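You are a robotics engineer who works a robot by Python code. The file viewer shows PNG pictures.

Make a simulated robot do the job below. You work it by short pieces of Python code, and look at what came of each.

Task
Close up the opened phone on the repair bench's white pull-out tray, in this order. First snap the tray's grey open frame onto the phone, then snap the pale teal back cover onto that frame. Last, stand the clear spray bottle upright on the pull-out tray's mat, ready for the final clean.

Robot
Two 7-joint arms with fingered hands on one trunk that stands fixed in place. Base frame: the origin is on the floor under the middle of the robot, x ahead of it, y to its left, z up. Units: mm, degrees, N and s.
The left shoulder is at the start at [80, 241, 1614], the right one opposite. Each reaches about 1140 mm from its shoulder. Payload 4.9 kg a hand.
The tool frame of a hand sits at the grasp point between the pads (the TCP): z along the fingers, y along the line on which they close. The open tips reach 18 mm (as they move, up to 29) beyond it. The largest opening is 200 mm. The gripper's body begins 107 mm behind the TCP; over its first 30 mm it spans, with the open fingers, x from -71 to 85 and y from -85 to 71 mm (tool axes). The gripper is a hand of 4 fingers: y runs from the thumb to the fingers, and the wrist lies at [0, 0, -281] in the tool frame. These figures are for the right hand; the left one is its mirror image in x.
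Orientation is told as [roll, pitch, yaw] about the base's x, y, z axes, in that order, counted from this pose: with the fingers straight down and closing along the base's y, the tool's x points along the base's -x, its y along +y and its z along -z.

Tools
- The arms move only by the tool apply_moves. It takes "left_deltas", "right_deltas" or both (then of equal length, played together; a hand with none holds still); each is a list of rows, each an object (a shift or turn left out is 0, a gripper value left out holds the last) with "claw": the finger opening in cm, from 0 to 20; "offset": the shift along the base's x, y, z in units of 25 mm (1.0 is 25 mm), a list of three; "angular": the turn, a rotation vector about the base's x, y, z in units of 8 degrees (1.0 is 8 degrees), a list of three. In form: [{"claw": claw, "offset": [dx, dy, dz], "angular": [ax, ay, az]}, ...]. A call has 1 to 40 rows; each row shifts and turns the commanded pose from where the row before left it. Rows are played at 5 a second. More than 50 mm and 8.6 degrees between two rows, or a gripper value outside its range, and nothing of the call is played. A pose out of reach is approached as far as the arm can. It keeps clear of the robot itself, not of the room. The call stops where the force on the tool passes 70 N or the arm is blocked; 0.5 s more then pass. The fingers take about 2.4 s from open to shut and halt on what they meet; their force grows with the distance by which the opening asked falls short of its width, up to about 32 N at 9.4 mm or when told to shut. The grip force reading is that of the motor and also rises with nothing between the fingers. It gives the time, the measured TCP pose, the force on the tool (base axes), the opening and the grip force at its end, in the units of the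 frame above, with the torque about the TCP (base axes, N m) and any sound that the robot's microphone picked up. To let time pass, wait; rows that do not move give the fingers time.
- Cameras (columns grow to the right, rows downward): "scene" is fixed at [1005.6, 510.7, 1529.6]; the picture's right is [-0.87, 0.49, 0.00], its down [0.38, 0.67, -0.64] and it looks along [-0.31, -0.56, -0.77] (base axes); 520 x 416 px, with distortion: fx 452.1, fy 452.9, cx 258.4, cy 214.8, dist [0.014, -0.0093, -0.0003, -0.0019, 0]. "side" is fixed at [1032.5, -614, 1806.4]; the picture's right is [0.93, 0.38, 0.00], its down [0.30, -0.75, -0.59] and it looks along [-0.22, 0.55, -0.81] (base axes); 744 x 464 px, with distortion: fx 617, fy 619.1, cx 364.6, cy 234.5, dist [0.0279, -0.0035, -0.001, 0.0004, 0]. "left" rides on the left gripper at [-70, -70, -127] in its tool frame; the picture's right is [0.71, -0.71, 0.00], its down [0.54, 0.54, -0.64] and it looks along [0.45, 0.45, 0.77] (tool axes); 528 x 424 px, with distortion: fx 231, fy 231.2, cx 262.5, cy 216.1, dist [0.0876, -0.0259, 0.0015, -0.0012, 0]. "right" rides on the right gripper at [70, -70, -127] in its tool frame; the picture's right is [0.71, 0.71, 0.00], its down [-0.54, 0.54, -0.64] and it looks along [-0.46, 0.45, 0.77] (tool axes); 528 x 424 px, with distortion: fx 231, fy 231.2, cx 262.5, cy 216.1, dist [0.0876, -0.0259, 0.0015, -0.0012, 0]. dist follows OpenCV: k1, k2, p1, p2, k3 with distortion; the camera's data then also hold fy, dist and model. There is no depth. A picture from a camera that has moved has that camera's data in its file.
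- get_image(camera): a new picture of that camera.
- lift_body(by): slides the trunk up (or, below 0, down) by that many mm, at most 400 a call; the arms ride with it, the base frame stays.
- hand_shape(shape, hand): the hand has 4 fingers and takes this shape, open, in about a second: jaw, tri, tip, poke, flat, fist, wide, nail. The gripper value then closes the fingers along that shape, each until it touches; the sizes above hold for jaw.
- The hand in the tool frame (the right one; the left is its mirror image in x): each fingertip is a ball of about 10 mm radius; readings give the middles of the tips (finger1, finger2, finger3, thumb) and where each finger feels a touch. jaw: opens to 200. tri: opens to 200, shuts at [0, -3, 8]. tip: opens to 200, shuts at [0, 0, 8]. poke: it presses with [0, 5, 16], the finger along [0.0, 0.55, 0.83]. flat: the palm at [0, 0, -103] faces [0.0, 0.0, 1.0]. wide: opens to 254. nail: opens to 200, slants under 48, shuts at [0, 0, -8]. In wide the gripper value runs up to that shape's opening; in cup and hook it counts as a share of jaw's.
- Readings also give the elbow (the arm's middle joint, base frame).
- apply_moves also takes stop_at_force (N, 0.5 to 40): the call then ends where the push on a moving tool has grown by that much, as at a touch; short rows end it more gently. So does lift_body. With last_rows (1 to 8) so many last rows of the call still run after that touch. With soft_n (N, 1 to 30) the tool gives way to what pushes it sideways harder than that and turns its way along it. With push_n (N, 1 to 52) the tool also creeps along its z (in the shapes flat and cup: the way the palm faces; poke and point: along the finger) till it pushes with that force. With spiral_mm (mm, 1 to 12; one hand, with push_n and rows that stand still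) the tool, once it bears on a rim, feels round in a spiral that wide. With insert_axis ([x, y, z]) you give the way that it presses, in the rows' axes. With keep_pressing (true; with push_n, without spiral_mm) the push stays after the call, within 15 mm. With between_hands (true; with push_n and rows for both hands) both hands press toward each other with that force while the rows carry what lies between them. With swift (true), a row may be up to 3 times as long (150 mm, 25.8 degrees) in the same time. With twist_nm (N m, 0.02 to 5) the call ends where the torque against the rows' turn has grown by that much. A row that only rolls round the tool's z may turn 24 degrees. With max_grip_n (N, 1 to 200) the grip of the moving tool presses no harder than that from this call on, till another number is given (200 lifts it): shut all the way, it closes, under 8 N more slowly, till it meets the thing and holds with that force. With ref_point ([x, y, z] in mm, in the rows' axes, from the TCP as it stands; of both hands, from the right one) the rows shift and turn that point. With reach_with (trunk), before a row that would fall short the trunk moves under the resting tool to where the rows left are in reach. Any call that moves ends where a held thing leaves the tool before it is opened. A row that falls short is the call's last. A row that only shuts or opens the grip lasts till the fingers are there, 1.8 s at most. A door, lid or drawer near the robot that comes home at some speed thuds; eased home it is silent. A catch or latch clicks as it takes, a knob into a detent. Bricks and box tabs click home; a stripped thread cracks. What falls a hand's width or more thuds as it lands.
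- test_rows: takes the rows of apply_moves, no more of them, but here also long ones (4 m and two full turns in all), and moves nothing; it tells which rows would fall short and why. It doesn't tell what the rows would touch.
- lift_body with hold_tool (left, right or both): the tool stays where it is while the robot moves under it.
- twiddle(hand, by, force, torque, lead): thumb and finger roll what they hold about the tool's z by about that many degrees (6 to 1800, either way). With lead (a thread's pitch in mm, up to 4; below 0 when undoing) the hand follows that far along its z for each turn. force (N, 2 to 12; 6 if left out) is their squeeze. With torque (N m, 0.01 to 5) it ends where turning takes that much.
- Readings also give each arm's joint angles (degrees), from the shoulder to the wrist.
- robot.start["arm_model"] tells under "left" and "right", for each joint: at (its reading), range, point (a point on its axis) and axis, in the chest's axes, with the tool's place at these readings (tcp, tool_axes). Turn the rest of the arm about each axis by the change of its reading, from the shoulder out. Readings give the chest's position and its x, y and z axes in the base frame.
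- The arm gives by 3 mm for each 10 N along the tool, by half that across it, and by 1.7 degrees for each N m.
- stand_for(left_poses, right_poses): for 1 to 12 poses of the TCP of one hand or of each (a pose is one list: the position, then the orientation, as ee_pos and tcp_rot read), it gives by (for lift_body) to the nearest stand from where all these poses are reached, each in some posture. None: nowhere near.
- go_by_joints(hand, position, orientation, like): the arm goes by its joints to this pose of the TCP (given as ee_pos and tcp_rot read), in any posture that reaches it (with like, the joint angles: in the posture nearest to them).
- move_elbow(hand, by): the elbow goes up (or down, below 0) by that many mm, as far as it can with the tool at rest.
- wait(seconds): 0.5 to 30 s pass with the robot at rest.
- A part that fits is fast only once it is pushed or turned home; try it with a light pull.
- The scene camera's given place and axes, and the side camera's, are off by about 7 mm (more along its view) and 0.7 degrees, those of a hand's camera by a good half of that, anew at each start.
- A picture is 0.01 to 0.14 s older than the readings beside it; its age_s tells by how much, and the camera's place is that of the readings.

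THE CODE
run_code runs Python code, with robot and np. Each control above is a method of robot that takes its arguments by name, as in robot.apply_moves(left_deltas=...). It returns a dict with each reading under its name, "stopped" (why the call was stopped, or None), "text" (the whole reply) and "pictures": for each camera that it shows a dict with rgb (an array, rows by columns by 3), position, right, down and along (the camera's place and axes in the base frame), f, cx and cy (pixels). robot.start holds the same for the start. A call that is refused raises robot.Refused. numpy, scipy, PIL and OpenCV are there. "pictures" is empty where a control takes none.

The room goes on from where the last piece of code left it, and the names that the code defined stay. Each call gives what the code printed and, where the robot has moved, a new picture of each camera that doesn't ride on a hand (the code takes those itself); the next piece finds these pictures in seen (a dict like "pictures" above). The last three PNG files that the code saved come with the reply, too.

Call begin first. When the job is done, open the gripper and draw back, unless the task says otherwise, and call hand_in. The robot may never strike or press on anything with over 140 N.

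Request:
begin()

```text
The code runs in /workdir/runs/start0.
t: 0.0
left_ee_pos: [509.8, 291.6, 955.6]
left_tcp_rot: [-0.1, 0.1, -0.1]
left_ft_force: [-0.3, 0.7, 0.2]
left_moment: [-0.02, 0.0, 0.0]
left_gripper_width: 199.7
left_finger_force: 0.0
left_shape: jaw
left_fingertips: [[-110.1, -0.2, 8.4], [-0.1, 109.7, 8.3], [109.5, 0.6, 7.4], [0.4, -109.5, 7.9]]
left_joint angles: [5.4, -2.6, 1.4, 108.4, 0.1, -105.7, 83.3]
left_elbow: [99.6, 244.5, 1167.0]
right_ee_pos: [569.6, -142.0, 1031.7]
right_tcp_rot: [0.0, 0.1, 0.0]
right_ft_force: [-0.9, -0.5, -0.7]
right_moment: [0.02, -0.02, 0.01]
right_gripper_width: 200.1
right_finger_force: 0.0
right_shape: jaw
right_fingertips: [[109.3, 0.1, 8.1], [-0.2, 108.7, 8.3], [-109.3, -0.1, 8.3], [-0.3, -110.1, 8.1]]
right_joint angles: [-4.4, 8.3, -7.9, 106.8, 1.2, -114.9, -77.3]
right_elbow: [184.4, -226.1, 1179.2]
trunk travel left (down, up): [-631.0, 209.0]
chest position: [5.1, 0.3, 1613.3]
chest axes: [[1.0, 0.0, -0.0029], [0.0, 1.0, -0.0004], [0.0029, 0.0004, 1.0]]
at 0 s; pictures: scene, side
```

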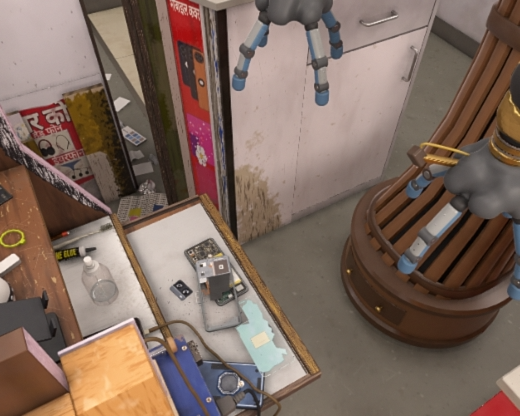

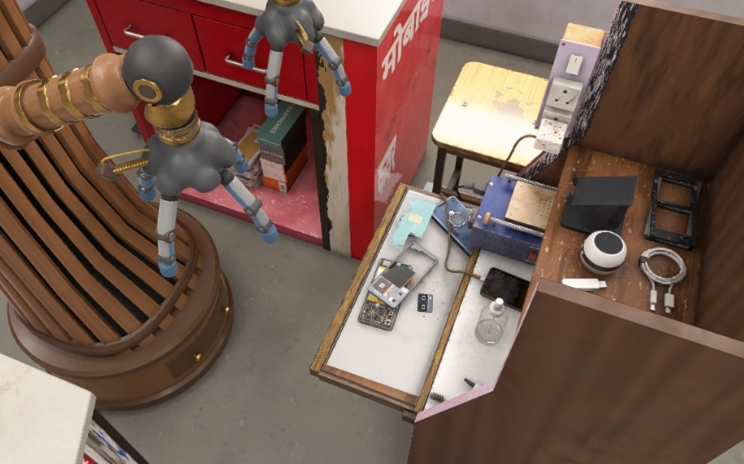

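```python
import numpy as np, cv2, os
from PIL import Image
print(robot.start.keys())
print(robot.start['arm_model'])
P=robot.start['pictures']
for k,v in P.items():
    print(k,{a:b for a,b in v.items() if a!='rgb'})
def crop(p,box,s,name):
    im=Image.fromarray(p['rgb'] if isinstance(p,dict) else p).crop(box)
    im=im.resize((im.width*s,im.height*s),Image.BICUBIC); im.save(name)
crop(P['scene'],(40,180,340,416),4,'a.png')
crop(P['side'],(300,160,560,430),4,'b.png')
L=robot.get_image(camera='left');R=robot.get_image(camera='right')
print(L.keys(), L['text'])
Image.fromarray(np.hstack([L['pictures']['left']['rgb'],R['pictures']['right']['rgb']])).save('c.png')
```

```text
dict_keys(['stopped', 'text', 't', 'left_ee_pos', 'left_tcp_rot', 'left_ft_force', 'left_moment', 'left_gripper_width', 'left_finger_force', 'left_shape', 'left_fingertips', 'left_joint angles', 'left_elbow', 'right_ee_pos', 'right_tcp_rot', 'right_ft_force', 'right_moment', 'right_gripper_width', 'right_finger_force', 'right_shape', 'right_fingertips', 'right_joint angles', 'right_elbow', 'trunk travel left (down, up)', 'chest position', 'chest axes', 'pictures', 'arm_model'])
{'left': {'at': [5.4, -2.61, 1.36, 108.38, 0.07, -105.66, 83.27], 'range': [[-107.0, 107.0], [-66.0, 124.0], [-147.0, 147.0], [2.0, 147.0], [-164.0, 164.0], [-115.0, 115.0], [-172.0, 172.0]], 'point': [[74.9, 240.3, 110.8], [75.3, 240.4, 0.5], [69.6, 239.8, -133.6], [97.3, 243.5, -448.1], [234.8, 259.7, -451.6], [502.8, 291.4, -374.5], [503.2, 291.4, -444.5]], 'axis': [[-0.0029, -0.0004, 1.0], [0.0941, -0.9956, -0.0001], [0.0425, 0.0039, 0.9991], [0.1176, -0.9931, -0.0011], [-0.9549, -0.1127, -0.2746], [0.1172, -0.9931, 0.0002], [-0.0048, -0.0004, 1.0]], 'slides': [False, False, False, False, False, False, False], 'tcp': [504.2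, 291.5, -655.3], 'tool_axes': [[-1.0, -0.0001, -0.0048], [-0.0001, 1.0, 0.0004], [0.0048, 0.0004, -1.0]]}, 'right': {'at': [-4.39, 8.26, -7.88, 106.84, 1.22, -114.91, -77.3], 'range': [[-107.0, 107.0], [-66.0, 124.0], [-147.0, 147.0], [2.0, 147.0], [-164.0, 164.0], [-115.0, 115.0], [-172.0, 172.0]], 'point': [[74.9, -241.6, 110.6], [75.3, -241.5, 0.3], [94.9, -240.0, -132.4], [180.6, -227.7, -436.1], [314.6, -198.4, -417.3], [562.4, -142.4, -297.9], [562.7, -142.4, -367.9]], 'axis': [[0.0029, 0.0004, -1.0], [0.0766, -0.9971, -0.0001], [0.1461, 0.0113, -0.9892], [0.211, -0.9773, 0.0199], [0.8827, 0.1993, 0.4256], [0.2199, -0.9755, 0.0007], [0.0048, 0.0003, -1.0]], 'slides': [False, False, False, False, False, False, False], 'tcp': [563.7, -142.3, -578.6], 'tool_axes': [[-1.0, 0.0, -0.0048], [0.0, 1.0, 0.0003], [0.0048, 0.0003, -1.0]]}}
scene {'position': array([1005.6,  510.7, 1529.6]), 'right': array([-0.8728,  0.4881,  0.    ]), 'down': array([ 0.3763,  0.6728, -0.637 ]), 'along': array([-0.3109, -0.5559, -0.7709]), 'f': 452.1, 'cx': 258.4, 'cy': 214.8, 'fy': 452.9, 'dist': array([ 0.014 , -0.0093, -0.0003, -0.0019,  0.    ]), 'model': 'radial', 'age_s': 0.096}
right {'position': array([ 500. , -210.7, 1158.9]), 'right': array([-7.074e-01,  7.068e-01,  2.000e-04]), 'down': array([0.5421, 0.5424, 0.6418]), 'along': array([ 0.4535,  0.4541, -0.7669]), 'f': 231.0, 'cx': 262.5, 'cy': 216.1, 'fy': 231.2, 'dist': array([ 0.0876, -0.0259,  0.0015, -0.0012,  0.    ]), 'model': 'radial', 'age_s': 0.032}
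left {'position': array([ 580.2,  223.4, 1080.5]), 'right': array([-0.7073, -0.707 , -0.    ]), 'down': array([-0.5411,  0.5413,  0.6436]), 'along': array([-0.4551,  0.4552, -0.7654]), 'f': 231.0, 'cx': 262.5, 'cy': 216.1, 'fy': 231.2, 'dist': array([ 0.0876, -0.0259,  0.0015, -0.0012,  0.    ]), 'model': 'radial', 'age_s': 0.036}
side {'position': array([1032.5, -614. , 1806.4]), 'right': array([0.9268, 0.3756, 0.    ]), 'down': array([ 0.3027, -0.7469, -0.592 ]), 'along': array([-0.2223,  0.5487, -0.8059]), 'f': 617.0, 'cx': 364.6, 'cy': 234.5, 'fy': 619.1, 'dist': array([ 0.0279, -0.0035, -0.001 ,  0.0004,  0.    ]), 'model': 'radial', 'age_s': 0.062}
dict_keys(['stopped', 'text', 'taken', 'pictures']) taken
at 0 s; pictures: a.png, b.png, c.png
```

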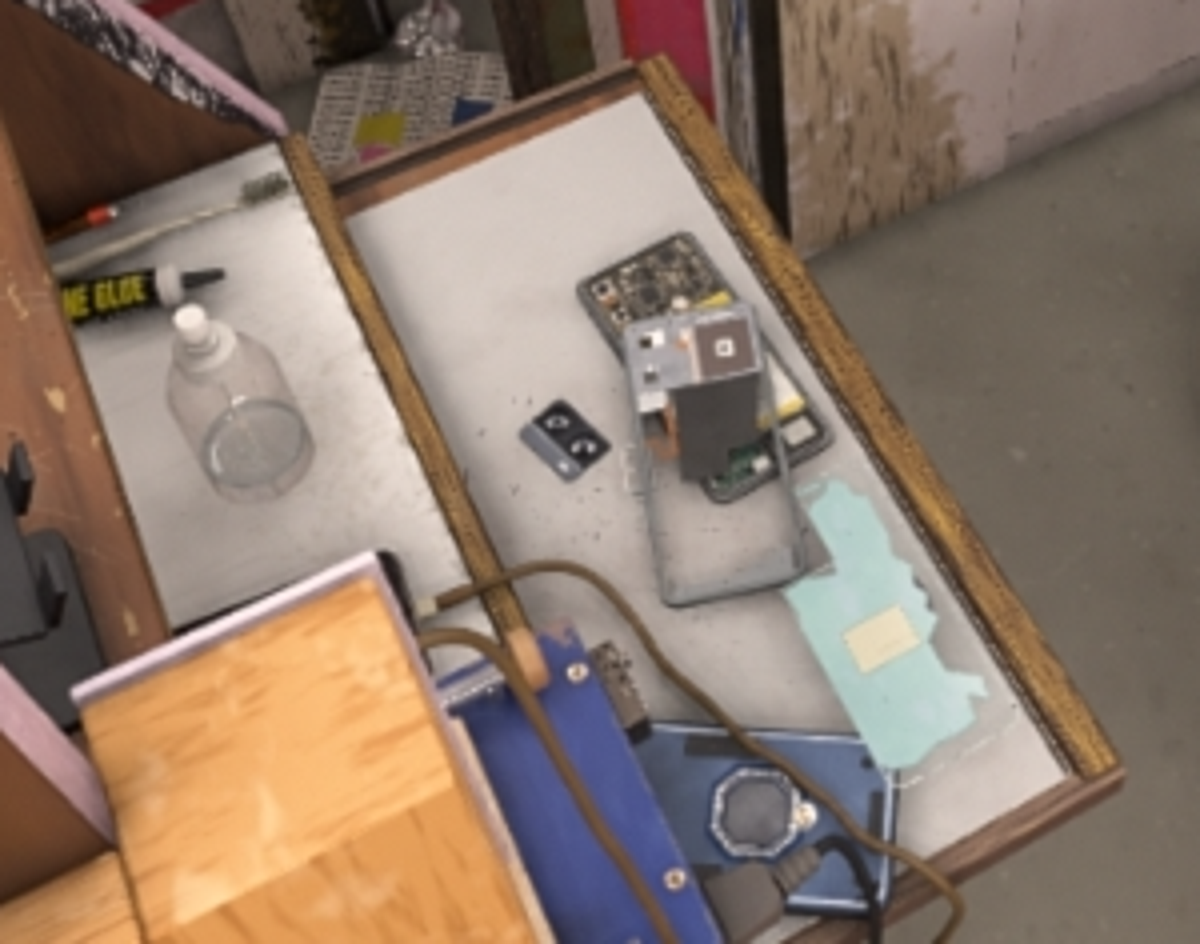

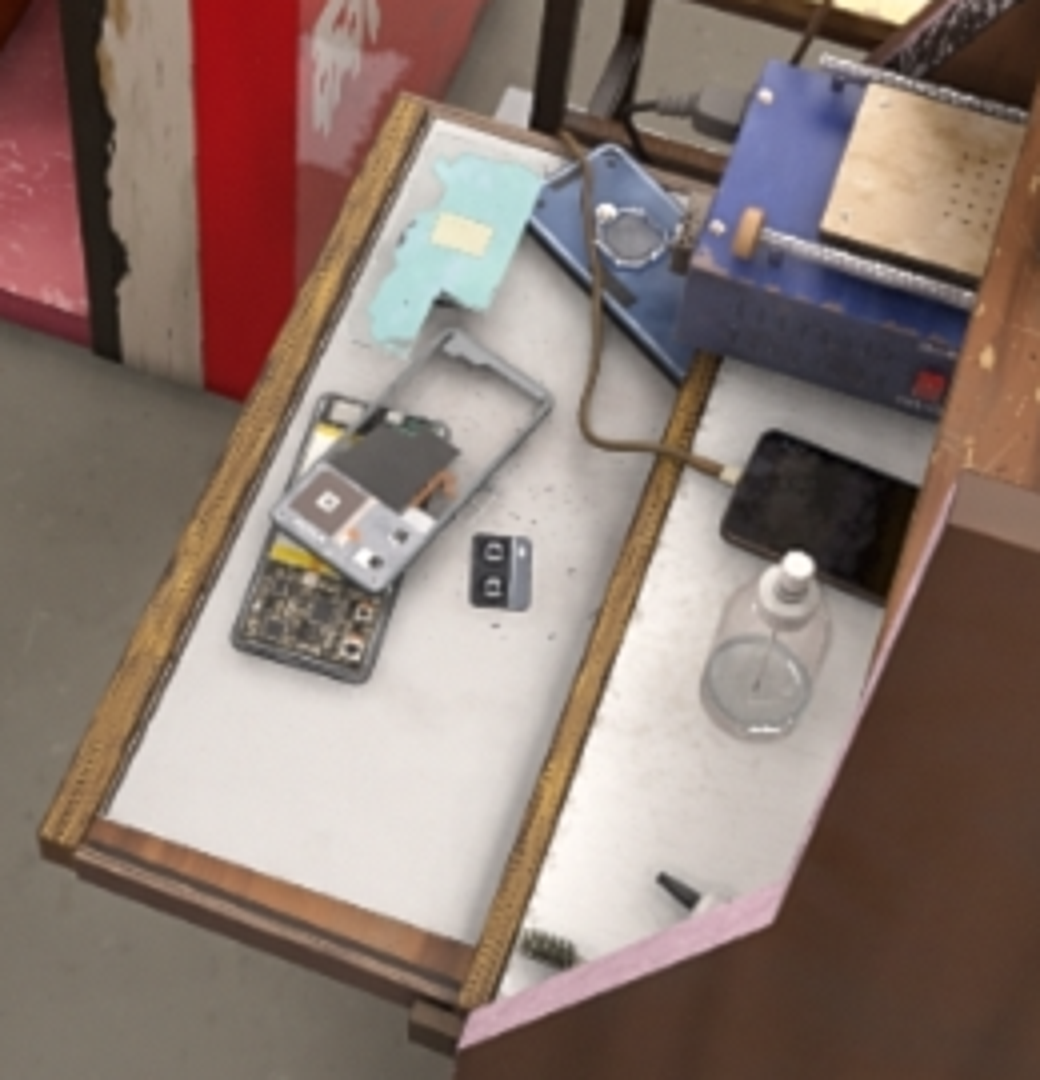

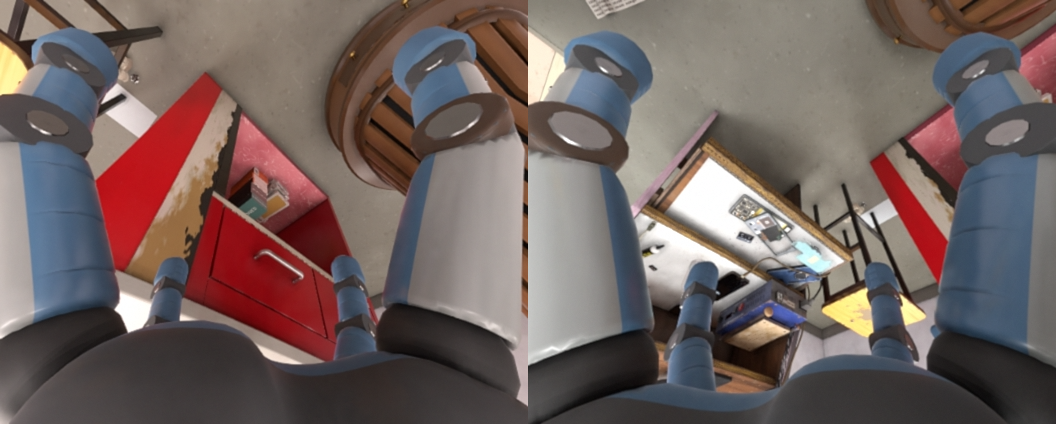

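```python
from scipy.spatial.transform import Rotation as Rot
from scipy.optimize import least_squares
def Kd(p):
    return np.array([[p['f'],0,p['cx']],[0,p.get('fy',p['f']),p['cy']],[0,0,1.]]), np.array(p.get('dist',np.zeros(5)),float)
def Rc(p): return np.array([p['right'],p['down'],p['along']],float)
def ray(p,uv):
    K,d=Kd(p)
    x=cv2.undistortPointsIter(np.array([[uv]],float),K,d,None,None,(cv2.TERM_CRITERIA_COUNT|cv2.TERM_CRITERIA_EPS,50,1e-9))[0,0]
    r=Rc(p).T@np.array([x[0],x[1],1.]); return np.array(p['position'],float), r/np.linalg.norm(r)
def proj(p,X):
    X=np.atleast_2d(np.array(X,float)); K,d=Kd(p)
    c=(X-p['position'])@Rc(p).T
    x=c[:,0]/c[:,2];y=c[:,1]/c[:,2];r2=x*x+y*y
    k=1+d[0]*r2+d[1]*r2**2+d[4]*r2**3
    xd=x*k+2*d[2]*x*y+d[3]*(r2+2*x*x); yd=y*k+d[2]*(r2+2*y*y)+2*d[3]*x*y
    return np.stack([K[0,0]*xd+K[0,2],K[1,1]*yd+K[1,2]],1)
def onz(p,uv,z):
    o,r=ray(p,uv); return o+r*(z-o[2])/r[2]
def tri(obs):
    A=np.zeros((3,3));b=np.zeros(3);rs=[ray(p,uv) for p,uv in obs]
    for o,r in rs:
        M=np.eye(3)-np.outer(r,r);A+=M;b+=M@o
    X=np.linalg.solve(A,b)
    return X,[float(np.linalg.norm(np.cross(X-o,r))) for o,r in rs]
def uc(xy,box,s): return (box[0]+(xy[0]+.5)/s-.5, box[1]+(xy[1]+.5)/s-.5)
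np.set_printoptions(precision=1,suppress=True,linewidth=160)
pts={'tray in -y front':((645,95),(105,818)),'tray in +y front':((1068,775),(432,122)),'tray outer +y':((1122,772),(405,95)),'tray outer -y':((662,55),(42,835)),
'ph1':((685,232),(233,645)),'ph2':((577,288),(365,685)),'ph3':((715,503),(455,425)),'ph4':((835,440),(325,393)),
'fr1':((752,305),(272,515)),'fr2':((623,325),(378,595)),'fr3':((668,605),(553,402)),'fr4':((808,575),(447,330)),
'cam':((565,440),(500,572)),'label':((882,640),(462,235)),'bottle top':((190,318),(797,562)),'bottle liquid':((255,445),(757,680)),'glue tip':((222,273),(660,877)),'brush':((285,180),(527,940)),
'screw':((578,672),(717,228)),'screw2':((675,878),(765,96)),'ring':((757,812),(635,238)),'plug':((428,607),(733,473))}
for k,(a,b) in pts.items():
    X,e=tri([(P['scene'],uc(a,(40,180),4)),(P['side'],uc(b,(300,160),4))]); print(k,X,np.round(e,1))
```

```text
tray in -y front [ 777.3 -179.   709.7] [0.8 0.8]
tray in +y front [777.5 288.8 708.6] [2.9 2.9]
tray outer +y [756.2 300.4 711. ] [2.6 2.6]
tray outer -y [ 755.1 -199.9  714. ] [1.7 1.7]
ph1 [800.2 -72.4 713.2] [1.7 1.7]
ph2 [868.4 -67.5 711.9] [1.3 1.3]
ph3 [860.2  90.2 717. ] [1.9 1.9]
ph4 [789.   85.8 712.9] [2.6 2.6]
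fr1 [792.9  -2.1 725.3] [1.7 1.7]
fr2 [858.7 -24.6 724.4] [1.3 1.3]
fr3 [903.1 126.4 712.9] [2. 2.]
fr4 [836.6 147.  716.2] [2.9 2.9]
cam [910.6  17.6 712.5] [2.3 2.3]
label [825.3 199.7 731.7] [2.6 2.6]
bottle top [1046.8  -21.2  872.5] [2.3 2.3]
bottle liquid [1047.1  -21.5  763.9] [2.4 2.4]
glue tip [1032.4 -131.4  760.8] [2. 2.]
brush [ 985.6 -179.7  755.8] [1.4 1.4]
screw [960.4 185.5 820.4] [2.4 2.4]
screw2 [960.1 279.1 821.2] [2.8 2.8]
ring [912.1 239.6 724.3] [1.4 1.4]
plug [1004.7   92.4  753.2] [1.6 1.6]
at 0 s; pictures: none, as the robot has not moved
```

```python
print(robot.stand_for(right_poses=[[829,9,715,0,0,0],[825,200,730,0,0,0],[850,60,850,0,0,0]])['text'])
print(robot.stand_for(left_poses=[[829,9,715,0,0,0],[825,200,730,0,0,0],[850,60,850,0,0,0]])['text'])
print(robot.stand_for(right_poses=[[1047,-21,830,0,-45,0]])['text'])
print(robot.stand_for(right_poses=[[1047,-21,830,0,-30,0]])['text'])
crop(P['scene'],(0,0,520,416),2,'a.png')
crop(P['side'],(0,0,744,464),2,'b.png')
```

```text
by: None
by: -500.0
by: -500.0
by: None
at 0 s; pictures: scene, side, a.png, b.png
```

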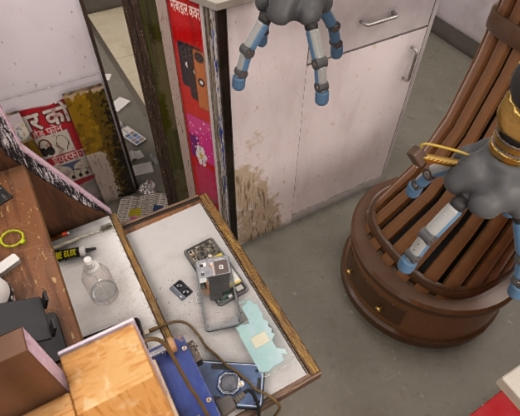

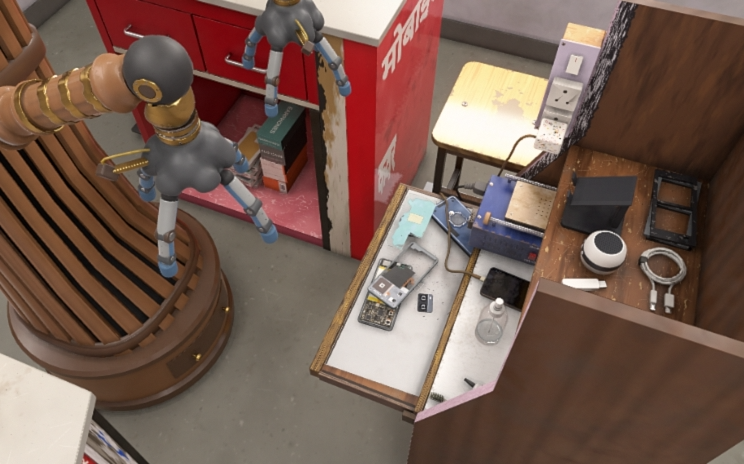

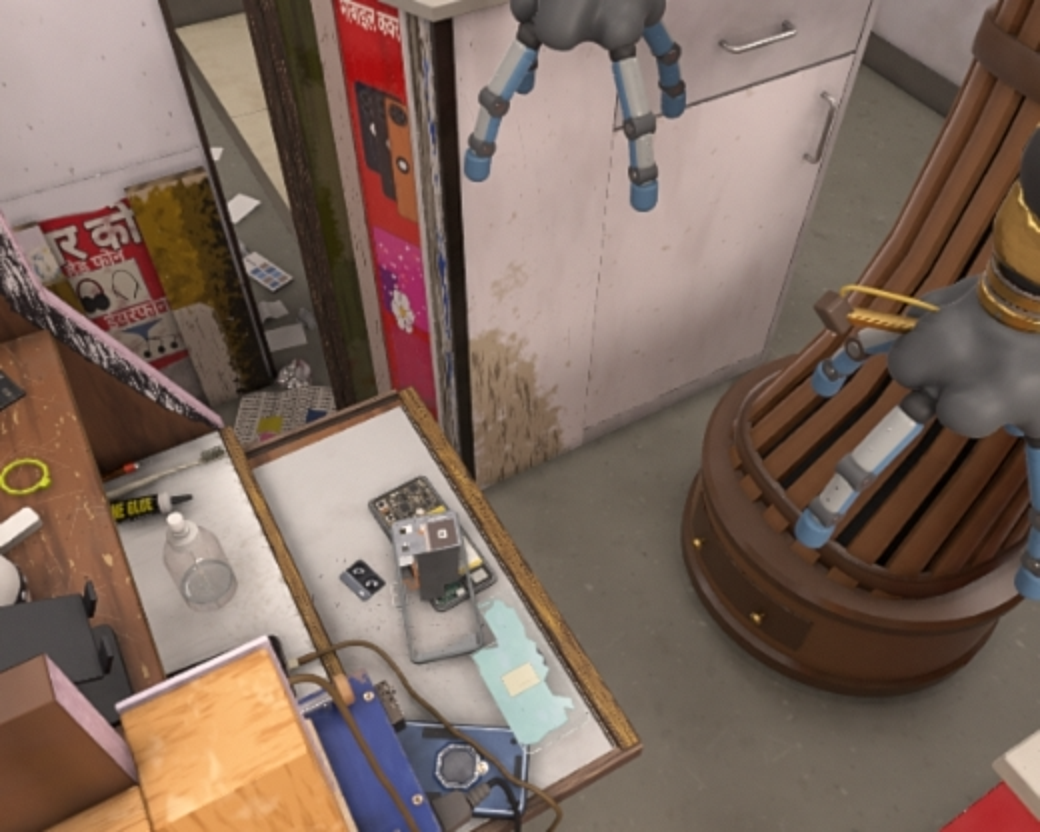

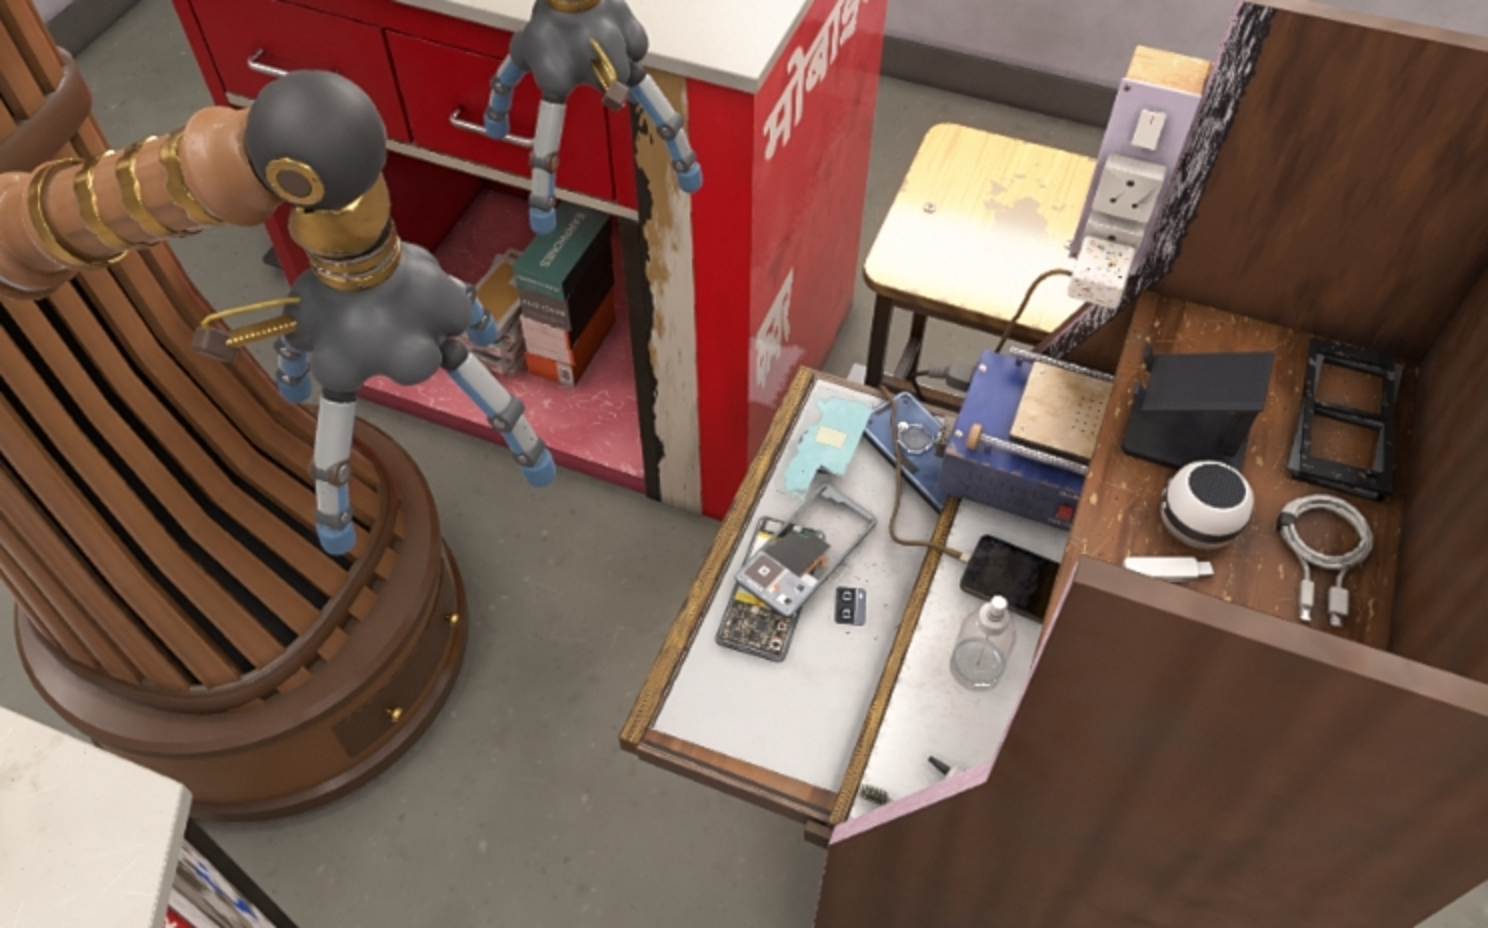

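```python
S,Q=P['scene'],P['side']
u2=lambda xy:uc(xy,(0,0),2)
print('red base corner',onz(Q,u2((722,520)),0), onz(Q,u2((650,495)),0),onz(Q,u2((850,305)),0))
for z in (800,850,900,950): print(z,'red top corner',onz(Q,u2((757,80)),z),onz(S,u2((995,765)),z),'white top',onz(Q,u2((190,790)),z),onz(S,u2((432,12)),z))
print('red top',tri([(Q,u2((757,80))),(S,u2((995,765)))]))
print('white top',tri([(Q,u2((190,790))),(S,u2((432,12)))]))
print('white base',onz(S,u2((475,490)),0),onz(S,u2((760,355)),0))
print('usb',tri([(Q,u2((1127,567))),(S,u2((35,517)))]))
print('wall low',tri([(Q,u2((833,838))),(S,u2((220,425)))]))
print('wall knee',tri([(Q,u2((988,772))),(S,u2((45,300)))]))
print('socket box',tri([(Q,u2((1137,48))),(S,u2((272,640)))]))
for z in (950,1000,1050): print(z,onz(Q,u2((1145,292)),z),onz(Q,u2((1070,560)),z),onz(S,u2((50,335)),z),onz(S,u2((165,680)),z))
for pose in ([829,9,715,0,0,0],[829,9,715,0,0,90],[829,9,715,0,-10,0],[825,200,730,0,0,0],[829,9,850,0,0,0],[850,60,730,0,0,0]):
    print(pose,robot.stand_for(right_poses=[pose])['text'],robot.stand_for(left_poses=[pose])['text'])
```

```text
red base corner [563.  508.7   0. ] [423.2 510.    0. ] [ 604.8 1085.7    0. ]
800 red top corner [551.  669.3 800. ] [546.6 474.6 800. ] white top [ 457.7 -411.3  800. ] [ 391.4 -880.3  800. ]
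850 red top corner [575.  605.6 850. ] [578.1 477.1 850. ] white top [ 486.3 -421.4  850. ] [ 433.5 -785.   850. ]
900 red top corner [598.9 541.8 900. ] [609.5 479.5 900. ] white top [ 514.8 -431.5  900. ] [ 475.6 -689.7  900. ]
950 red top corner [622.8 478.1 950. ] [641. 482. 950.] white top [ 543.4 -441.5  950. ] [ 517.7 -594.3  950. ]
red top (array([627.3, 482.1, 942.3]), [7.484288730712495, 7.484288730712492])
white top (array([ 581.4, -455.4, 1021.7]), [2.6025212594132485, 2.602521259413249])
white base [ 544.3 -494.4   -0. ] [-222.3 -513.     0. ]
usb (array([1132.9,   -5.5,  957.3]), [1.8343761820844706, 1.8343761820846287])
wall low (array([ 975.5, -226.4,  743.8]), [2.5002396673207423, 2.5002396673203595])
wall knee (array([1074.6, -225.2,  976.8]), [2.8377071377751495, 2.8377071377744687])
socket box (array([1010.7,  317.2, 1195.8]), [0.7486491648416386, 0.7486491648417389])
950 [1086.   313.2  950. ] [1087.7  -11.4  950. ] [1086.3 -210.8  950. ] [1085.8  167.5  950. ]
1000 [1082.9  259.  1000. ] [1084.5  -46.6 1000. ] [1079.4 -148.5 1000. ] [1078.9  197.1 1000. ]
1050 [1079.8  204.9 1050. ] [1081.3  -81.7 1050. ] [1072.4  -86.3 1050. ] [1071.9  226.7 1050. ]
[829, 9, 715, 0, 0, 0] by: -600.0 by: -600.0
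[829, 9, 715, 0, 0, 90] by: -600.0 by: -600.0
[829, 9, 715, 0, -10, 0] by: -600.0 by: -600.0
[825, 200, 730, 0, 0, 0] by: None by: -500.0
[829, 9, 850, 0, 0, 0] by: -400.0 by: -400.0
[850, 60, 730, 0, 0, 0] by: None by: -500.0
at 0 s; pictures: scene, side
```

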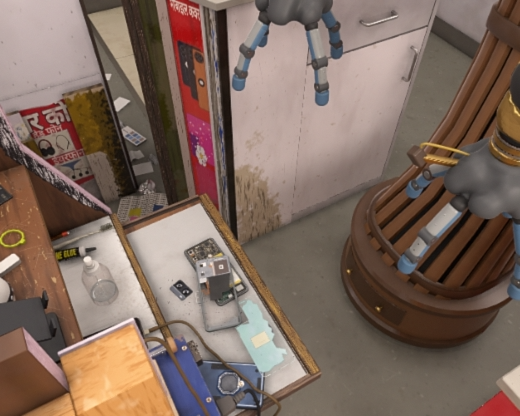

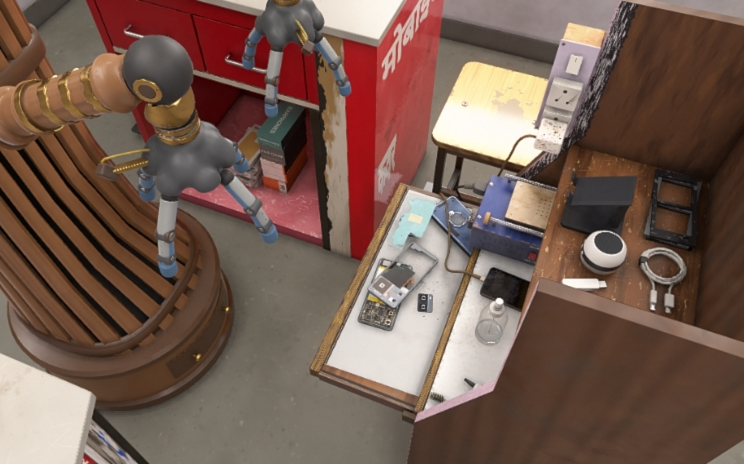

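```python
R0=np.diag([-1.,1,-1])
def Rt(rpy): return Rot.from_euler('xyz',rpy,degrees=True).as_matrix()@R0
def rpy_of(R): return Rot.from_matrix(R@R0.T).as_euler('xyz',degrees=True)
ST=dict(robot.start)
def upd(r):
    for k,v in r.items():
        if k!='pictures': ST[k]=v
    return r
def show(h=None,full=False):
    for hh in ([h] if h else ['left','right']):
        print(hh,'pos',ST[hh+'_ee_pos'],'rot',ST[hh+'_tcp_rot'],'F',ST[hh+'_ft_force'],'M',ST[hh+'_moment'],'w',ST[hh+'_gripper_width'],'gf',ST[hh+'_finger_force'],'elb',ST[hh+'_elbow'],'q',ST[hh+'_joint angles'])
    print('t',ST['t'],'stopped',ST['stopped'],'chest',ST['chest position'])
def rows_to(h,pos=None,rpy=None,step=20,astep=5,claw=None,n=None):
    p0=np.array(ST[h+'_ee_pos']);Ra=Rt(ST[h+'_tcp_rot'])
    d=np.zeros(3) if pos is None else np.array(pos,float)-p0
    rv=np.zeros(3) if rpy is None else Rot.from_matrix(Rt(rpy)@Ra.T).as_rotvec(degrees=True)
    if n is None: n=int(max(1,np.ceil(np.linalg.norm(d)/step),np.ceil(np.linalg.norm(rv)/astep)))
    rows=[{'offset':(d/n/25).tolist(),'angular':(rv/n/8).tolist()} for i in range(n)]
    if claw is not None:
        for r in rows: r['claw']=claw/10
    return rows
def play(h,rows,**kw):
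    r=None
    for i in range(0,len(rows),40):
        r=upd(robot.apply_moves(**{h+'_deltas':rows[i:i+40]},**kw))
        if r['stopped']: print('STOPPED',r['stopped']); break
    return r
def go(h,pos=None,rpy=None,step=20,astep=5,claw=None,**kw):
    return play(h,rows_to(h,pos,rpy,step,astep,claw),**kw)
def test(h,pos=None,rpy=None):
    print(robot.test_rows(**{h+'_deltas':rows_to(h,pos,rpy,40,8)})['text'])
def pic(c): return robot.get_image(camera=c)['pictures'][c]
r=upd(robot.lift_body(by=-130)); print(r['text'])
go('left',[640,220,830],[0,0,0]); go('right',[620,-180,850],[0,0,0]); show()
r=upd(robot.lift_body(by=-250,hold_tool='both')); show()
```

```text
t: 2.1
left_ee_pos: [508.1, 292.0, 826.0]
left_tcp_rot: [-0.1, 0.1, -0.1]
left_ft_force: [-1.1, -0.1, 0.3]
left_moment: [0.0, 0.01, -0.04]
left_gripper_width: 199.7
left_finger_force: 0.0
left_shape: jaw
left_fingertips: [[-110.1, -0.2, 8.4], [-0.1, 109.7, 8.3], [109.5, 0.6, 7.4], [0.4, -109.5, 7.9]]
left_joint angles: [5.7, -2.6, 1.1, 108.5, 0.1, -105.8, 83.2]
left_elbow: [100.1, 245.8, 1037.1]
right_ee_pos: [569.3, -142.5, 901.0]
right_tcp_rot: [0.0, 0.1, 0.0]
right_ft_force: [0.5, -0.3, -0.3]
right_moment: [0.01, 0.03, 0.02]
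right_gripper_width: 200.1
right_finger_force: 0.1
right_shape: jaw
right_fingertips: [[109.3, 0.1, 8.1], [-0.2, 108.7, 8.3], [-109.3, -0.1, 8.3], [-0.3, -110.1, 8.1]]
right_joint angles: [-4.6, 8.3, -7.7, 106.8, 1.2, -115.0, -77.3]
right_elbow: [185.5, -228.0, 1046.2]
trunk travel left (down, up): [-501.0, 339.0]
chest position: [4.6, -0.5, 1483.4]
chest axes: [[1.0, 0.0, -0.0028], [0.0, 1.0, -0.0004], [0.0028, 0.0004, 1.0]]
left pos [640.9, 219.4, 829.7] rot [-0.1, 0.1, -0.1] F [0.1, 0.8, 0.0] M [0.02, -0.03, -0.01] w 199.7 gf 0.1 elb [228.9, 237.9, 1059.1] q [0.1, 13.8, -2.7, 89.2, 0.7, -102.9, 92.7]
right pos [619.7, -178.3, 849.7] rot [0.0, 0.1, 0.0] F [0.3, 0.1, 0.5] M [0.01, 0.02, -0.02] w 200.1 gf 0.1 elb [214.4, -233.4, 1051.1] q [-1.5, 11.9, -6.0, 94.9, 1.3, -106.6, -82.3]
t 6.4 stopped None chest [5.6, -0.8, 1483.7]
left pos [641.0, 219.6, 829.8] rot [-0.1, 0.1, -0.1] F [0.1, -0.4, -0.8] M [-0.01, -0.01, 0.0] w 199.7 gf 0.1 elb [235.8, 241.5, 1007.3] q [0.3, 15.2, -2.9, 95.3, 0.8, -110.3, 92.9]
right pos [618.8, -178.6, 851.9] rot [0.0, 0.1, 0.0] F [-0.5, 0.2, -0.4] M [0.01, -0.03, 0.0] w 200.1 gf 0.1 elb [225.6, -231.6, 1004.0] q [-1.3, 13.7, -6.2, 100.6, 1.6, -114.1, -82.0]
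t 8.0 stopped None chest [5.3, 0.1, 1427.7]
at 8 s; pictures: scene, side
```

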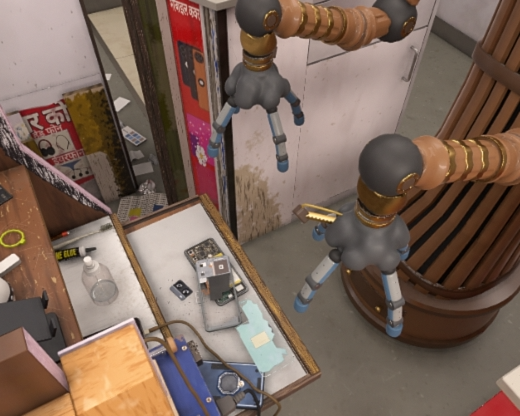

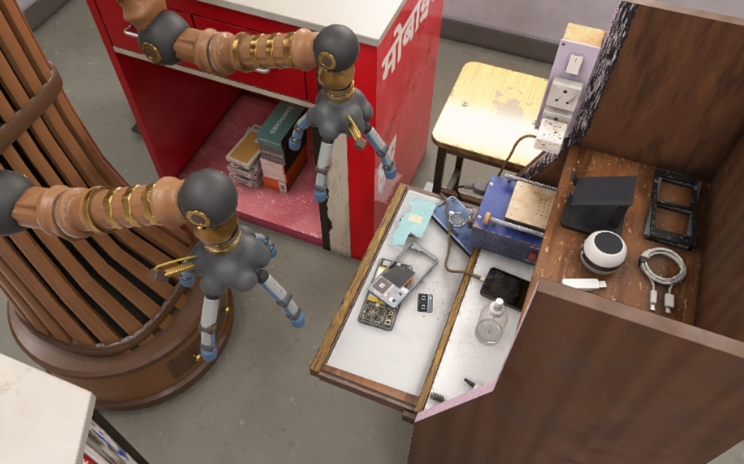

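```python
AM=robot.start['arm_model']
def fk(h,q,chest=None,full=False):
    m=AM[h];T=np.eye(4);pts=[]
    for i in range(7):
        a=np.array(m['axis'][i]);a/=np.linalg.norm(a);p=np.array(m['point'][i])
        pts.append(T[:3,:3]@p+T[:3,3])
        Rr=Rot.from_rotvec(a*np.radians(q[i]-m['at'][i])).as_matrix()
        Ti=np.eye(4);Ti[:3,:3]=Rr;Ti[:3,3]=p-Rr@p;T=T@Ti
    c=np.array(ST['chest position'] if chest is None else chest);A=np.array(ST['chest axes']).T
    pos=c+A@(T[:3,:3]@np.array(m['tcp'])+T[:3,3]);R=A@T[:3,:3]@np.array(m['tool_axes']).T
    if full: return pos,R,[c+A@p for p in pts]
    return pos,R
for h in('left','right'):
    p,R=fk(h,ST[h+'_joint angles']);print(p,rpy_of(R))
def ik(h,pos,rpy,H,q0=None):
    q0=np.array(ST[h+'_joint angles'] if q0 is None else q0,float);rg=np.array(AM[h]['range']);Rg=Rt(rpy)
    def f(q):
        p,R=fk(h,q,[5,0,H]);return np.r_[p-pos,5*Rot.from_matrix(R@Rg.T).as_rotvec(degrees=True),0.01*(q-q0)]
    s=least_squares(f,np.clip(q0,rg[:,0]+3,rg[:,1]-3),bounds=(rg[:,0]+2,rg[:,1]-2))
    return s.x,np.linalg.norm(s.fun[:6]),fk(h,s.x,[5,0,H],True)[2][3]
for H in (1400,1300,1250,1200,1150,1100):
    print(H)
    for pos in ([829,9,715],[829,9,800],[825,200,730],[825,200,800],[850,60,720]):
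        q,e,el=ik('left',np.array(pos),[0,0,0],H);print('  ',pos,q,round(e,1),el)
```

```text
[638.8 220.4 831.5] [ 0.  -0.1  0.1]
[ 616.1 -179.9  853.4] [ 0.  -0.1 -0. ]
1400
   [829, 9, 715] [-16.3  57.3  -8.7  11.    7.8 -66.4 108.1] 13.4 [ 460.7  122.8 1192.3]
   [829, 9, 800] [-16.4  51.4  -2.6  34.4   2.  -85.7 107.8] 0.0 [ 439.6  132.8 1153. ]
   [825, 200, 730] [ -2.3  44.6  -2.4  37.4   1.7 -81.9  93.7] 0.0 [ 422.9  225.1 1110.1]
   [825, 200, 800] [ -2.   42.3  -2.5  51.3   1.7 -93.5  93.9] 0.0 [ 411.2  227.2 1096.8]
   [850, 60, 720] [-12.7  57.7  -4.9  11.    4.4 -66.5 103.7] 16.3 [ 469.5  149.2 1195.4]
1300
   [829, 9, 715] [-16.3  50.7  -2.6  37.8   2.  -88.4 107.9] 0.0 [ 436.9  134.2 1048.6]
   [829, 9, 800] [ -16.    50.3   -2.7   50.3    2.1 -100.5  108.1] 0.0 [ 435.6  136.3 1045.9]
   [825, 200, 730] [ -1.9  42.3  -2.5  55.5   1.7 -97.7  94. ] 0.0 [411.2 227.6 996.7]
   [825, 200, 800] [  -1.8   43.6   -2.4   62.8    1.7 -106.3   94.1] 0.0 [ 418.1  227.8 1004.4]
   [850, 60, 720] [-12.4  52.6  -2.4  35.    1.9 -87.4 103.8] 0.0 [ 451.   156.9 1060.6]
1250
   [829, 9, 715] [-16.1  50.   -2.7  46.1   2.1 -96.  108.1] 0.0 [434.1 136.3 993.7]
   [829, 9, 800] [ -16.    51.6   -2.5   54.8    2.1 -106.3  108.2] 0.0 [ 441.1  134.9 1004.3]
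   [825, 200, 730] [  -1.9   43.1   -2.4   61.     1.7 -104.    94.1] 0.0 [415.3 227.8 951.2]
   [825, 200, 800] [  -1.9   45.4   -2.3   66.5    1.8 -111.9   94.1] 0.0 [427.4 227.6 965.4]
   [850, 60, 720] [-12.2  51.5  -2.5  43.8   2.  -95.3 104. ] 0.0 [ 447.  159. 1004.]
1200
   [829, 9, 715] [ -16.    50.6   -2.7   51.9    2.1 -102.4  108.2] 0.0 [436.9 136.  947.8]
   [829, 9, 800] [ -16.1   53.6   -2.3   58.     2.  -111.5  108.2] 0.0 [449.2 132.3 967.9]
   [825, 200, 730] [  -1.8   44.6   -2.3   65.2    1.8 -109.7   94.1] 0.0 [423.3 227.7 910.5]
   [825, 200, 800] [  15.1   52.2  -34.4   69.2   29.  -113.   109.9] 0.0 [447.6 315.5 952.8]
   [850, 60, 720] [ -12.2   52.1   -2.5   49.7    2.  -101.7  104.1] 0.0 [449.4 159.1 957.5]
1150
   [829, 9, 715] [ -16.    52.1   -2.5   55.9    2.  -108.   108.2] 0.0 [443.3 134.2 907.9]
   [829, 9, 800] [  -3.3   59.4  -29.8   59.9   27.7 -113.   121.2] 0.0 [481.6 196.6 953.2]
   [825, 200, 730] [  10.5   49.1  -25.3   68.2   20.5 -113.   105.1] 0.0 [439.7 288.9 885.1]
   [825, 200, 800] [  21.    59.5  -46.7   70.9   43.  -113.   117.4] 0.0 [464.2 355.5 947.4]
   [850, 60, 720] [ -12.2   53.6   -2.3   53.8    2.  -107.3  104.1] 0.0 [455.5 157.9 917.4]
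1100
   [829, 9, 715] [ -16.1   54.4   -2.2   58.7    2.  -113.   108.2] 0.0 [452.  131.3 872.9]
   [829, 9, 800] [   2.1   66.3  -42.6   60.8   42.4 -113.   127.9] 0.0 [502.6 227.9 947.6]
   [825, 200, 730] [  19.2   56.7  -42.8   70.3   38.1 -113.   114.9] 0.0 [458.  342.2 879.5]
   [825, 200, 800] [  23.8   66.3  -53.4   71.7   53.  -113.   122.1] 0.0 [477.3 379.2 942.4]
   [850, 60, 720] [ -12.2   55.8   -2.1   56.6    1.9 -112.3  104.1] 0.0 [464.  155.8 882.5]
at 8 s; pictures: none, as the robot has not moved
```

```python
go('right',[620,-230,850],[0,-30,0]); go('left',[740,130,830],[0,0,0]); show()
r=upd(robot.lift_body(by=-140,hold_tool='both')); show()
go('left',[800,20,820],[0,0,0]); show('left')
V={}
V['l1']=pic('left'); crop(V['l1'],(0,0,528,424),2,'a.png')
```

```text
left pos [740.4, 131.3, 828.8] rot [-0.1, 0.1, -0.1] F [-0.2, 0.3, 1.1] M [-0.01, 0.0, -0.02] w 199.7 gf 0.0 elb [329.2, 209.8, 1056.1] q [-6.9, 29.2, -4.1, 74.2, 2.1, -103.3, 100.9]
right pos [620.1, -230.8, 847.2] rot [0.0, -30.0, 0.0] F [0.0, -0.1, -0.2] M [0.03, 0.0, 0.0] w 200.1 gf 0.0 elb [75.0, -239.9, 976.8] q [2.6, -5.6, -3.8, 117.4, -1.0, -81.5, -89.0]
t 12.2 stopped None chest [5.7, -0.2, 1426.5]
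left pos [739.9, 132.1, 829.4] rot [0.3, -0.3, 0.1] F [-0.7, 0.6, -0.3] M [-0.02, 0.03, -0.01] w 199.7 gf 0.1 elb [384.5, 303.3, 963.8] q [16.2, 39.9, -40.0, 85.9, 26.8, -115.5, 119.0]
right pos [620.0, -230.4, 847.5] rot [-0.1, -30.0, 0.0] F [-0.1, 0.8, -0.4] M [0.0, -0.03, -0.01] w 200.1 gf 0.0 elb [143.8, -240.2, 845.1] q [1.6, 2.9, -3.2, 129.8, -0.7, -102.3, -88.7]
t 19.7 stopped None chest [4.7, 0.1, 1288.9]
left pos [801.6, 17.9, 819.1] rot [0.0, 0.6, 0.3] F [0.1, 0.2, -0.2] M [0.04, 0.02, 0.0] w 199.7 gf 0.1 elb [448.3, 221.8, 1028.2] q [1.4, 50.5, -37.5, 63.8, 29.3, -105.8, 123.3]
t 21.5 stopped None chest [5.4, -1.1, 1288.0]
at 22 s; pictures: scene, side, a.png
```

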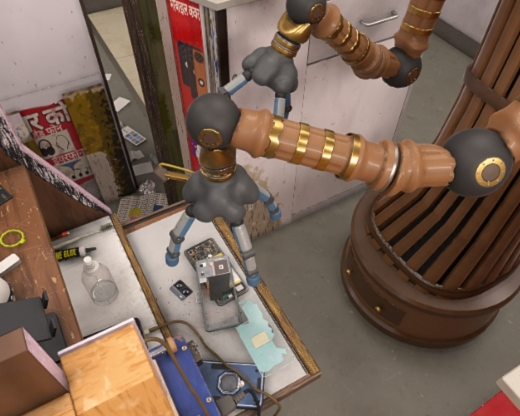

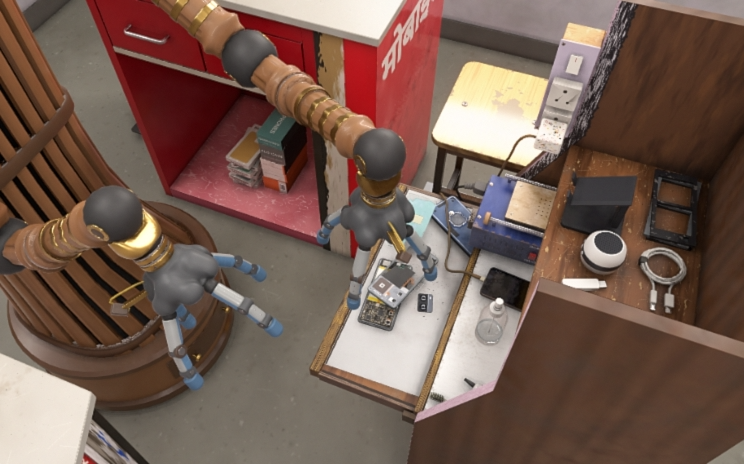

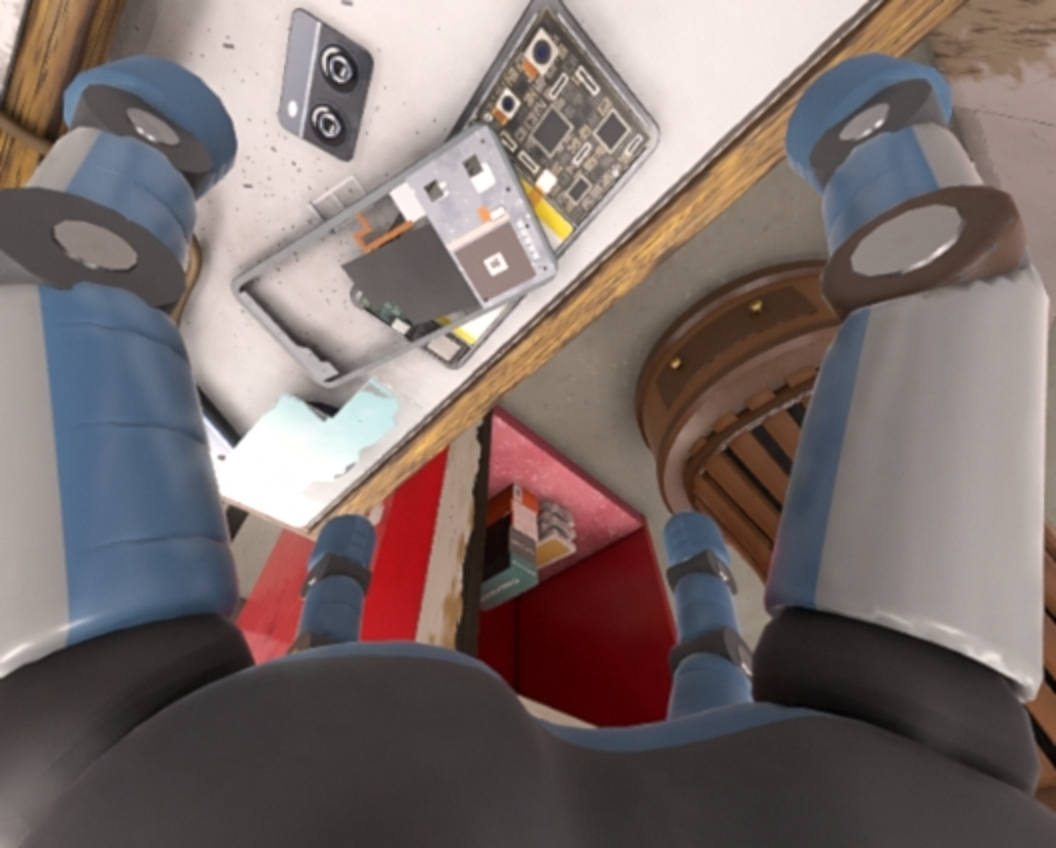

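```python
def ortho(p,z,x0,x1,y0,y1,s=4,grid=20,fn=None):
    # picture: right = -y, up = +x
    ys=y1-(np.arange(int((y1-y0)*s))+.5)/s; xs=x1-(np.arange(int((x1-x0)*s))+.5)/s
    Y,X=np.meshgrid(ys,xs); Z=np.full_like(X,z) if fn is None else fn(X,Y)
    uv=proj(p,np.stack([X.ravel(),Y.ravel(),Z.ravel()],1)).astype(np.float32)
    im=cv2.remap(p['rgb'],uv[:,0].reshape(X.shape),uv[:,1].reshape(X.shape),cv2.INTER_CUBIC)
    im=np.ascontiguousarray(im)
    if grid:
        for x in range(int(np.ceil(x0/grid))*grid,int(x1),grid):
            r=int((x1-x)*s);cv2.line(im,(0,r),(10,r),(255,0,0),1);cv2.putText(im,str(x),(12,r+4),0,.4,(255,0,0),1)
            for y in range(int(np.ceil(y0/grid))*grid,int(y1),grid):
                cv2.circle(im,(int((y1-y)*s),r),1,(255,0,0),-1)
        for y in range(int(np.ceil(y0/grid))*grid,int(y1),grid):
            c=int((y1-y)*s);cv2.line(im,(c,0),(c,10),(255,0,0),1);cv2.putText(im,str(y),(c-10,22),0,.4,(255,0,0),1)
    return im
def save(im,n): Image.fromarray(im).save(n)
def snap(n,h='left'):
    upd(robot.wait(seconds=0.5)); V[n]=pic(h); V[n]['tcp']=np.array(ST[h+'_ee_pos']);V[n]['rot']=np.array(ST[h+'_tcp_rot']); return V[n]
go('left',[790,70,790],[0,0,0]); snap('l2')
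go('left',[790,150,790],[0,0,0]); snap('l3')
go('left',[790,210,800],[0,0,0]); snap('l4'); show('left')
crop(V['l2'],(60,0,460,300),3,'a.png');crop(V['l3'],(60,0,460,300),3,'b.png');crop(V['l4'],(60,0,460,300),3,'c.png')
```

```text
left pos [791.4, 209.0, 798.8] rot [0.0, -0.1, 0.1] F [1.0, 0.3, 0.2] M [0.0, 0.02, 0.04] w 199.7 gf 0.0 elb [402.4, 326.3, 987.8] q [19.5, 43.5, -38.6, 74.2, 26.8, -108.4, 109.9]
t 27.0 stopped None chest [5.3, 0.7, 1288.1]
at 27 s; pictures: scene, side, a.png, b.png, c.png
```

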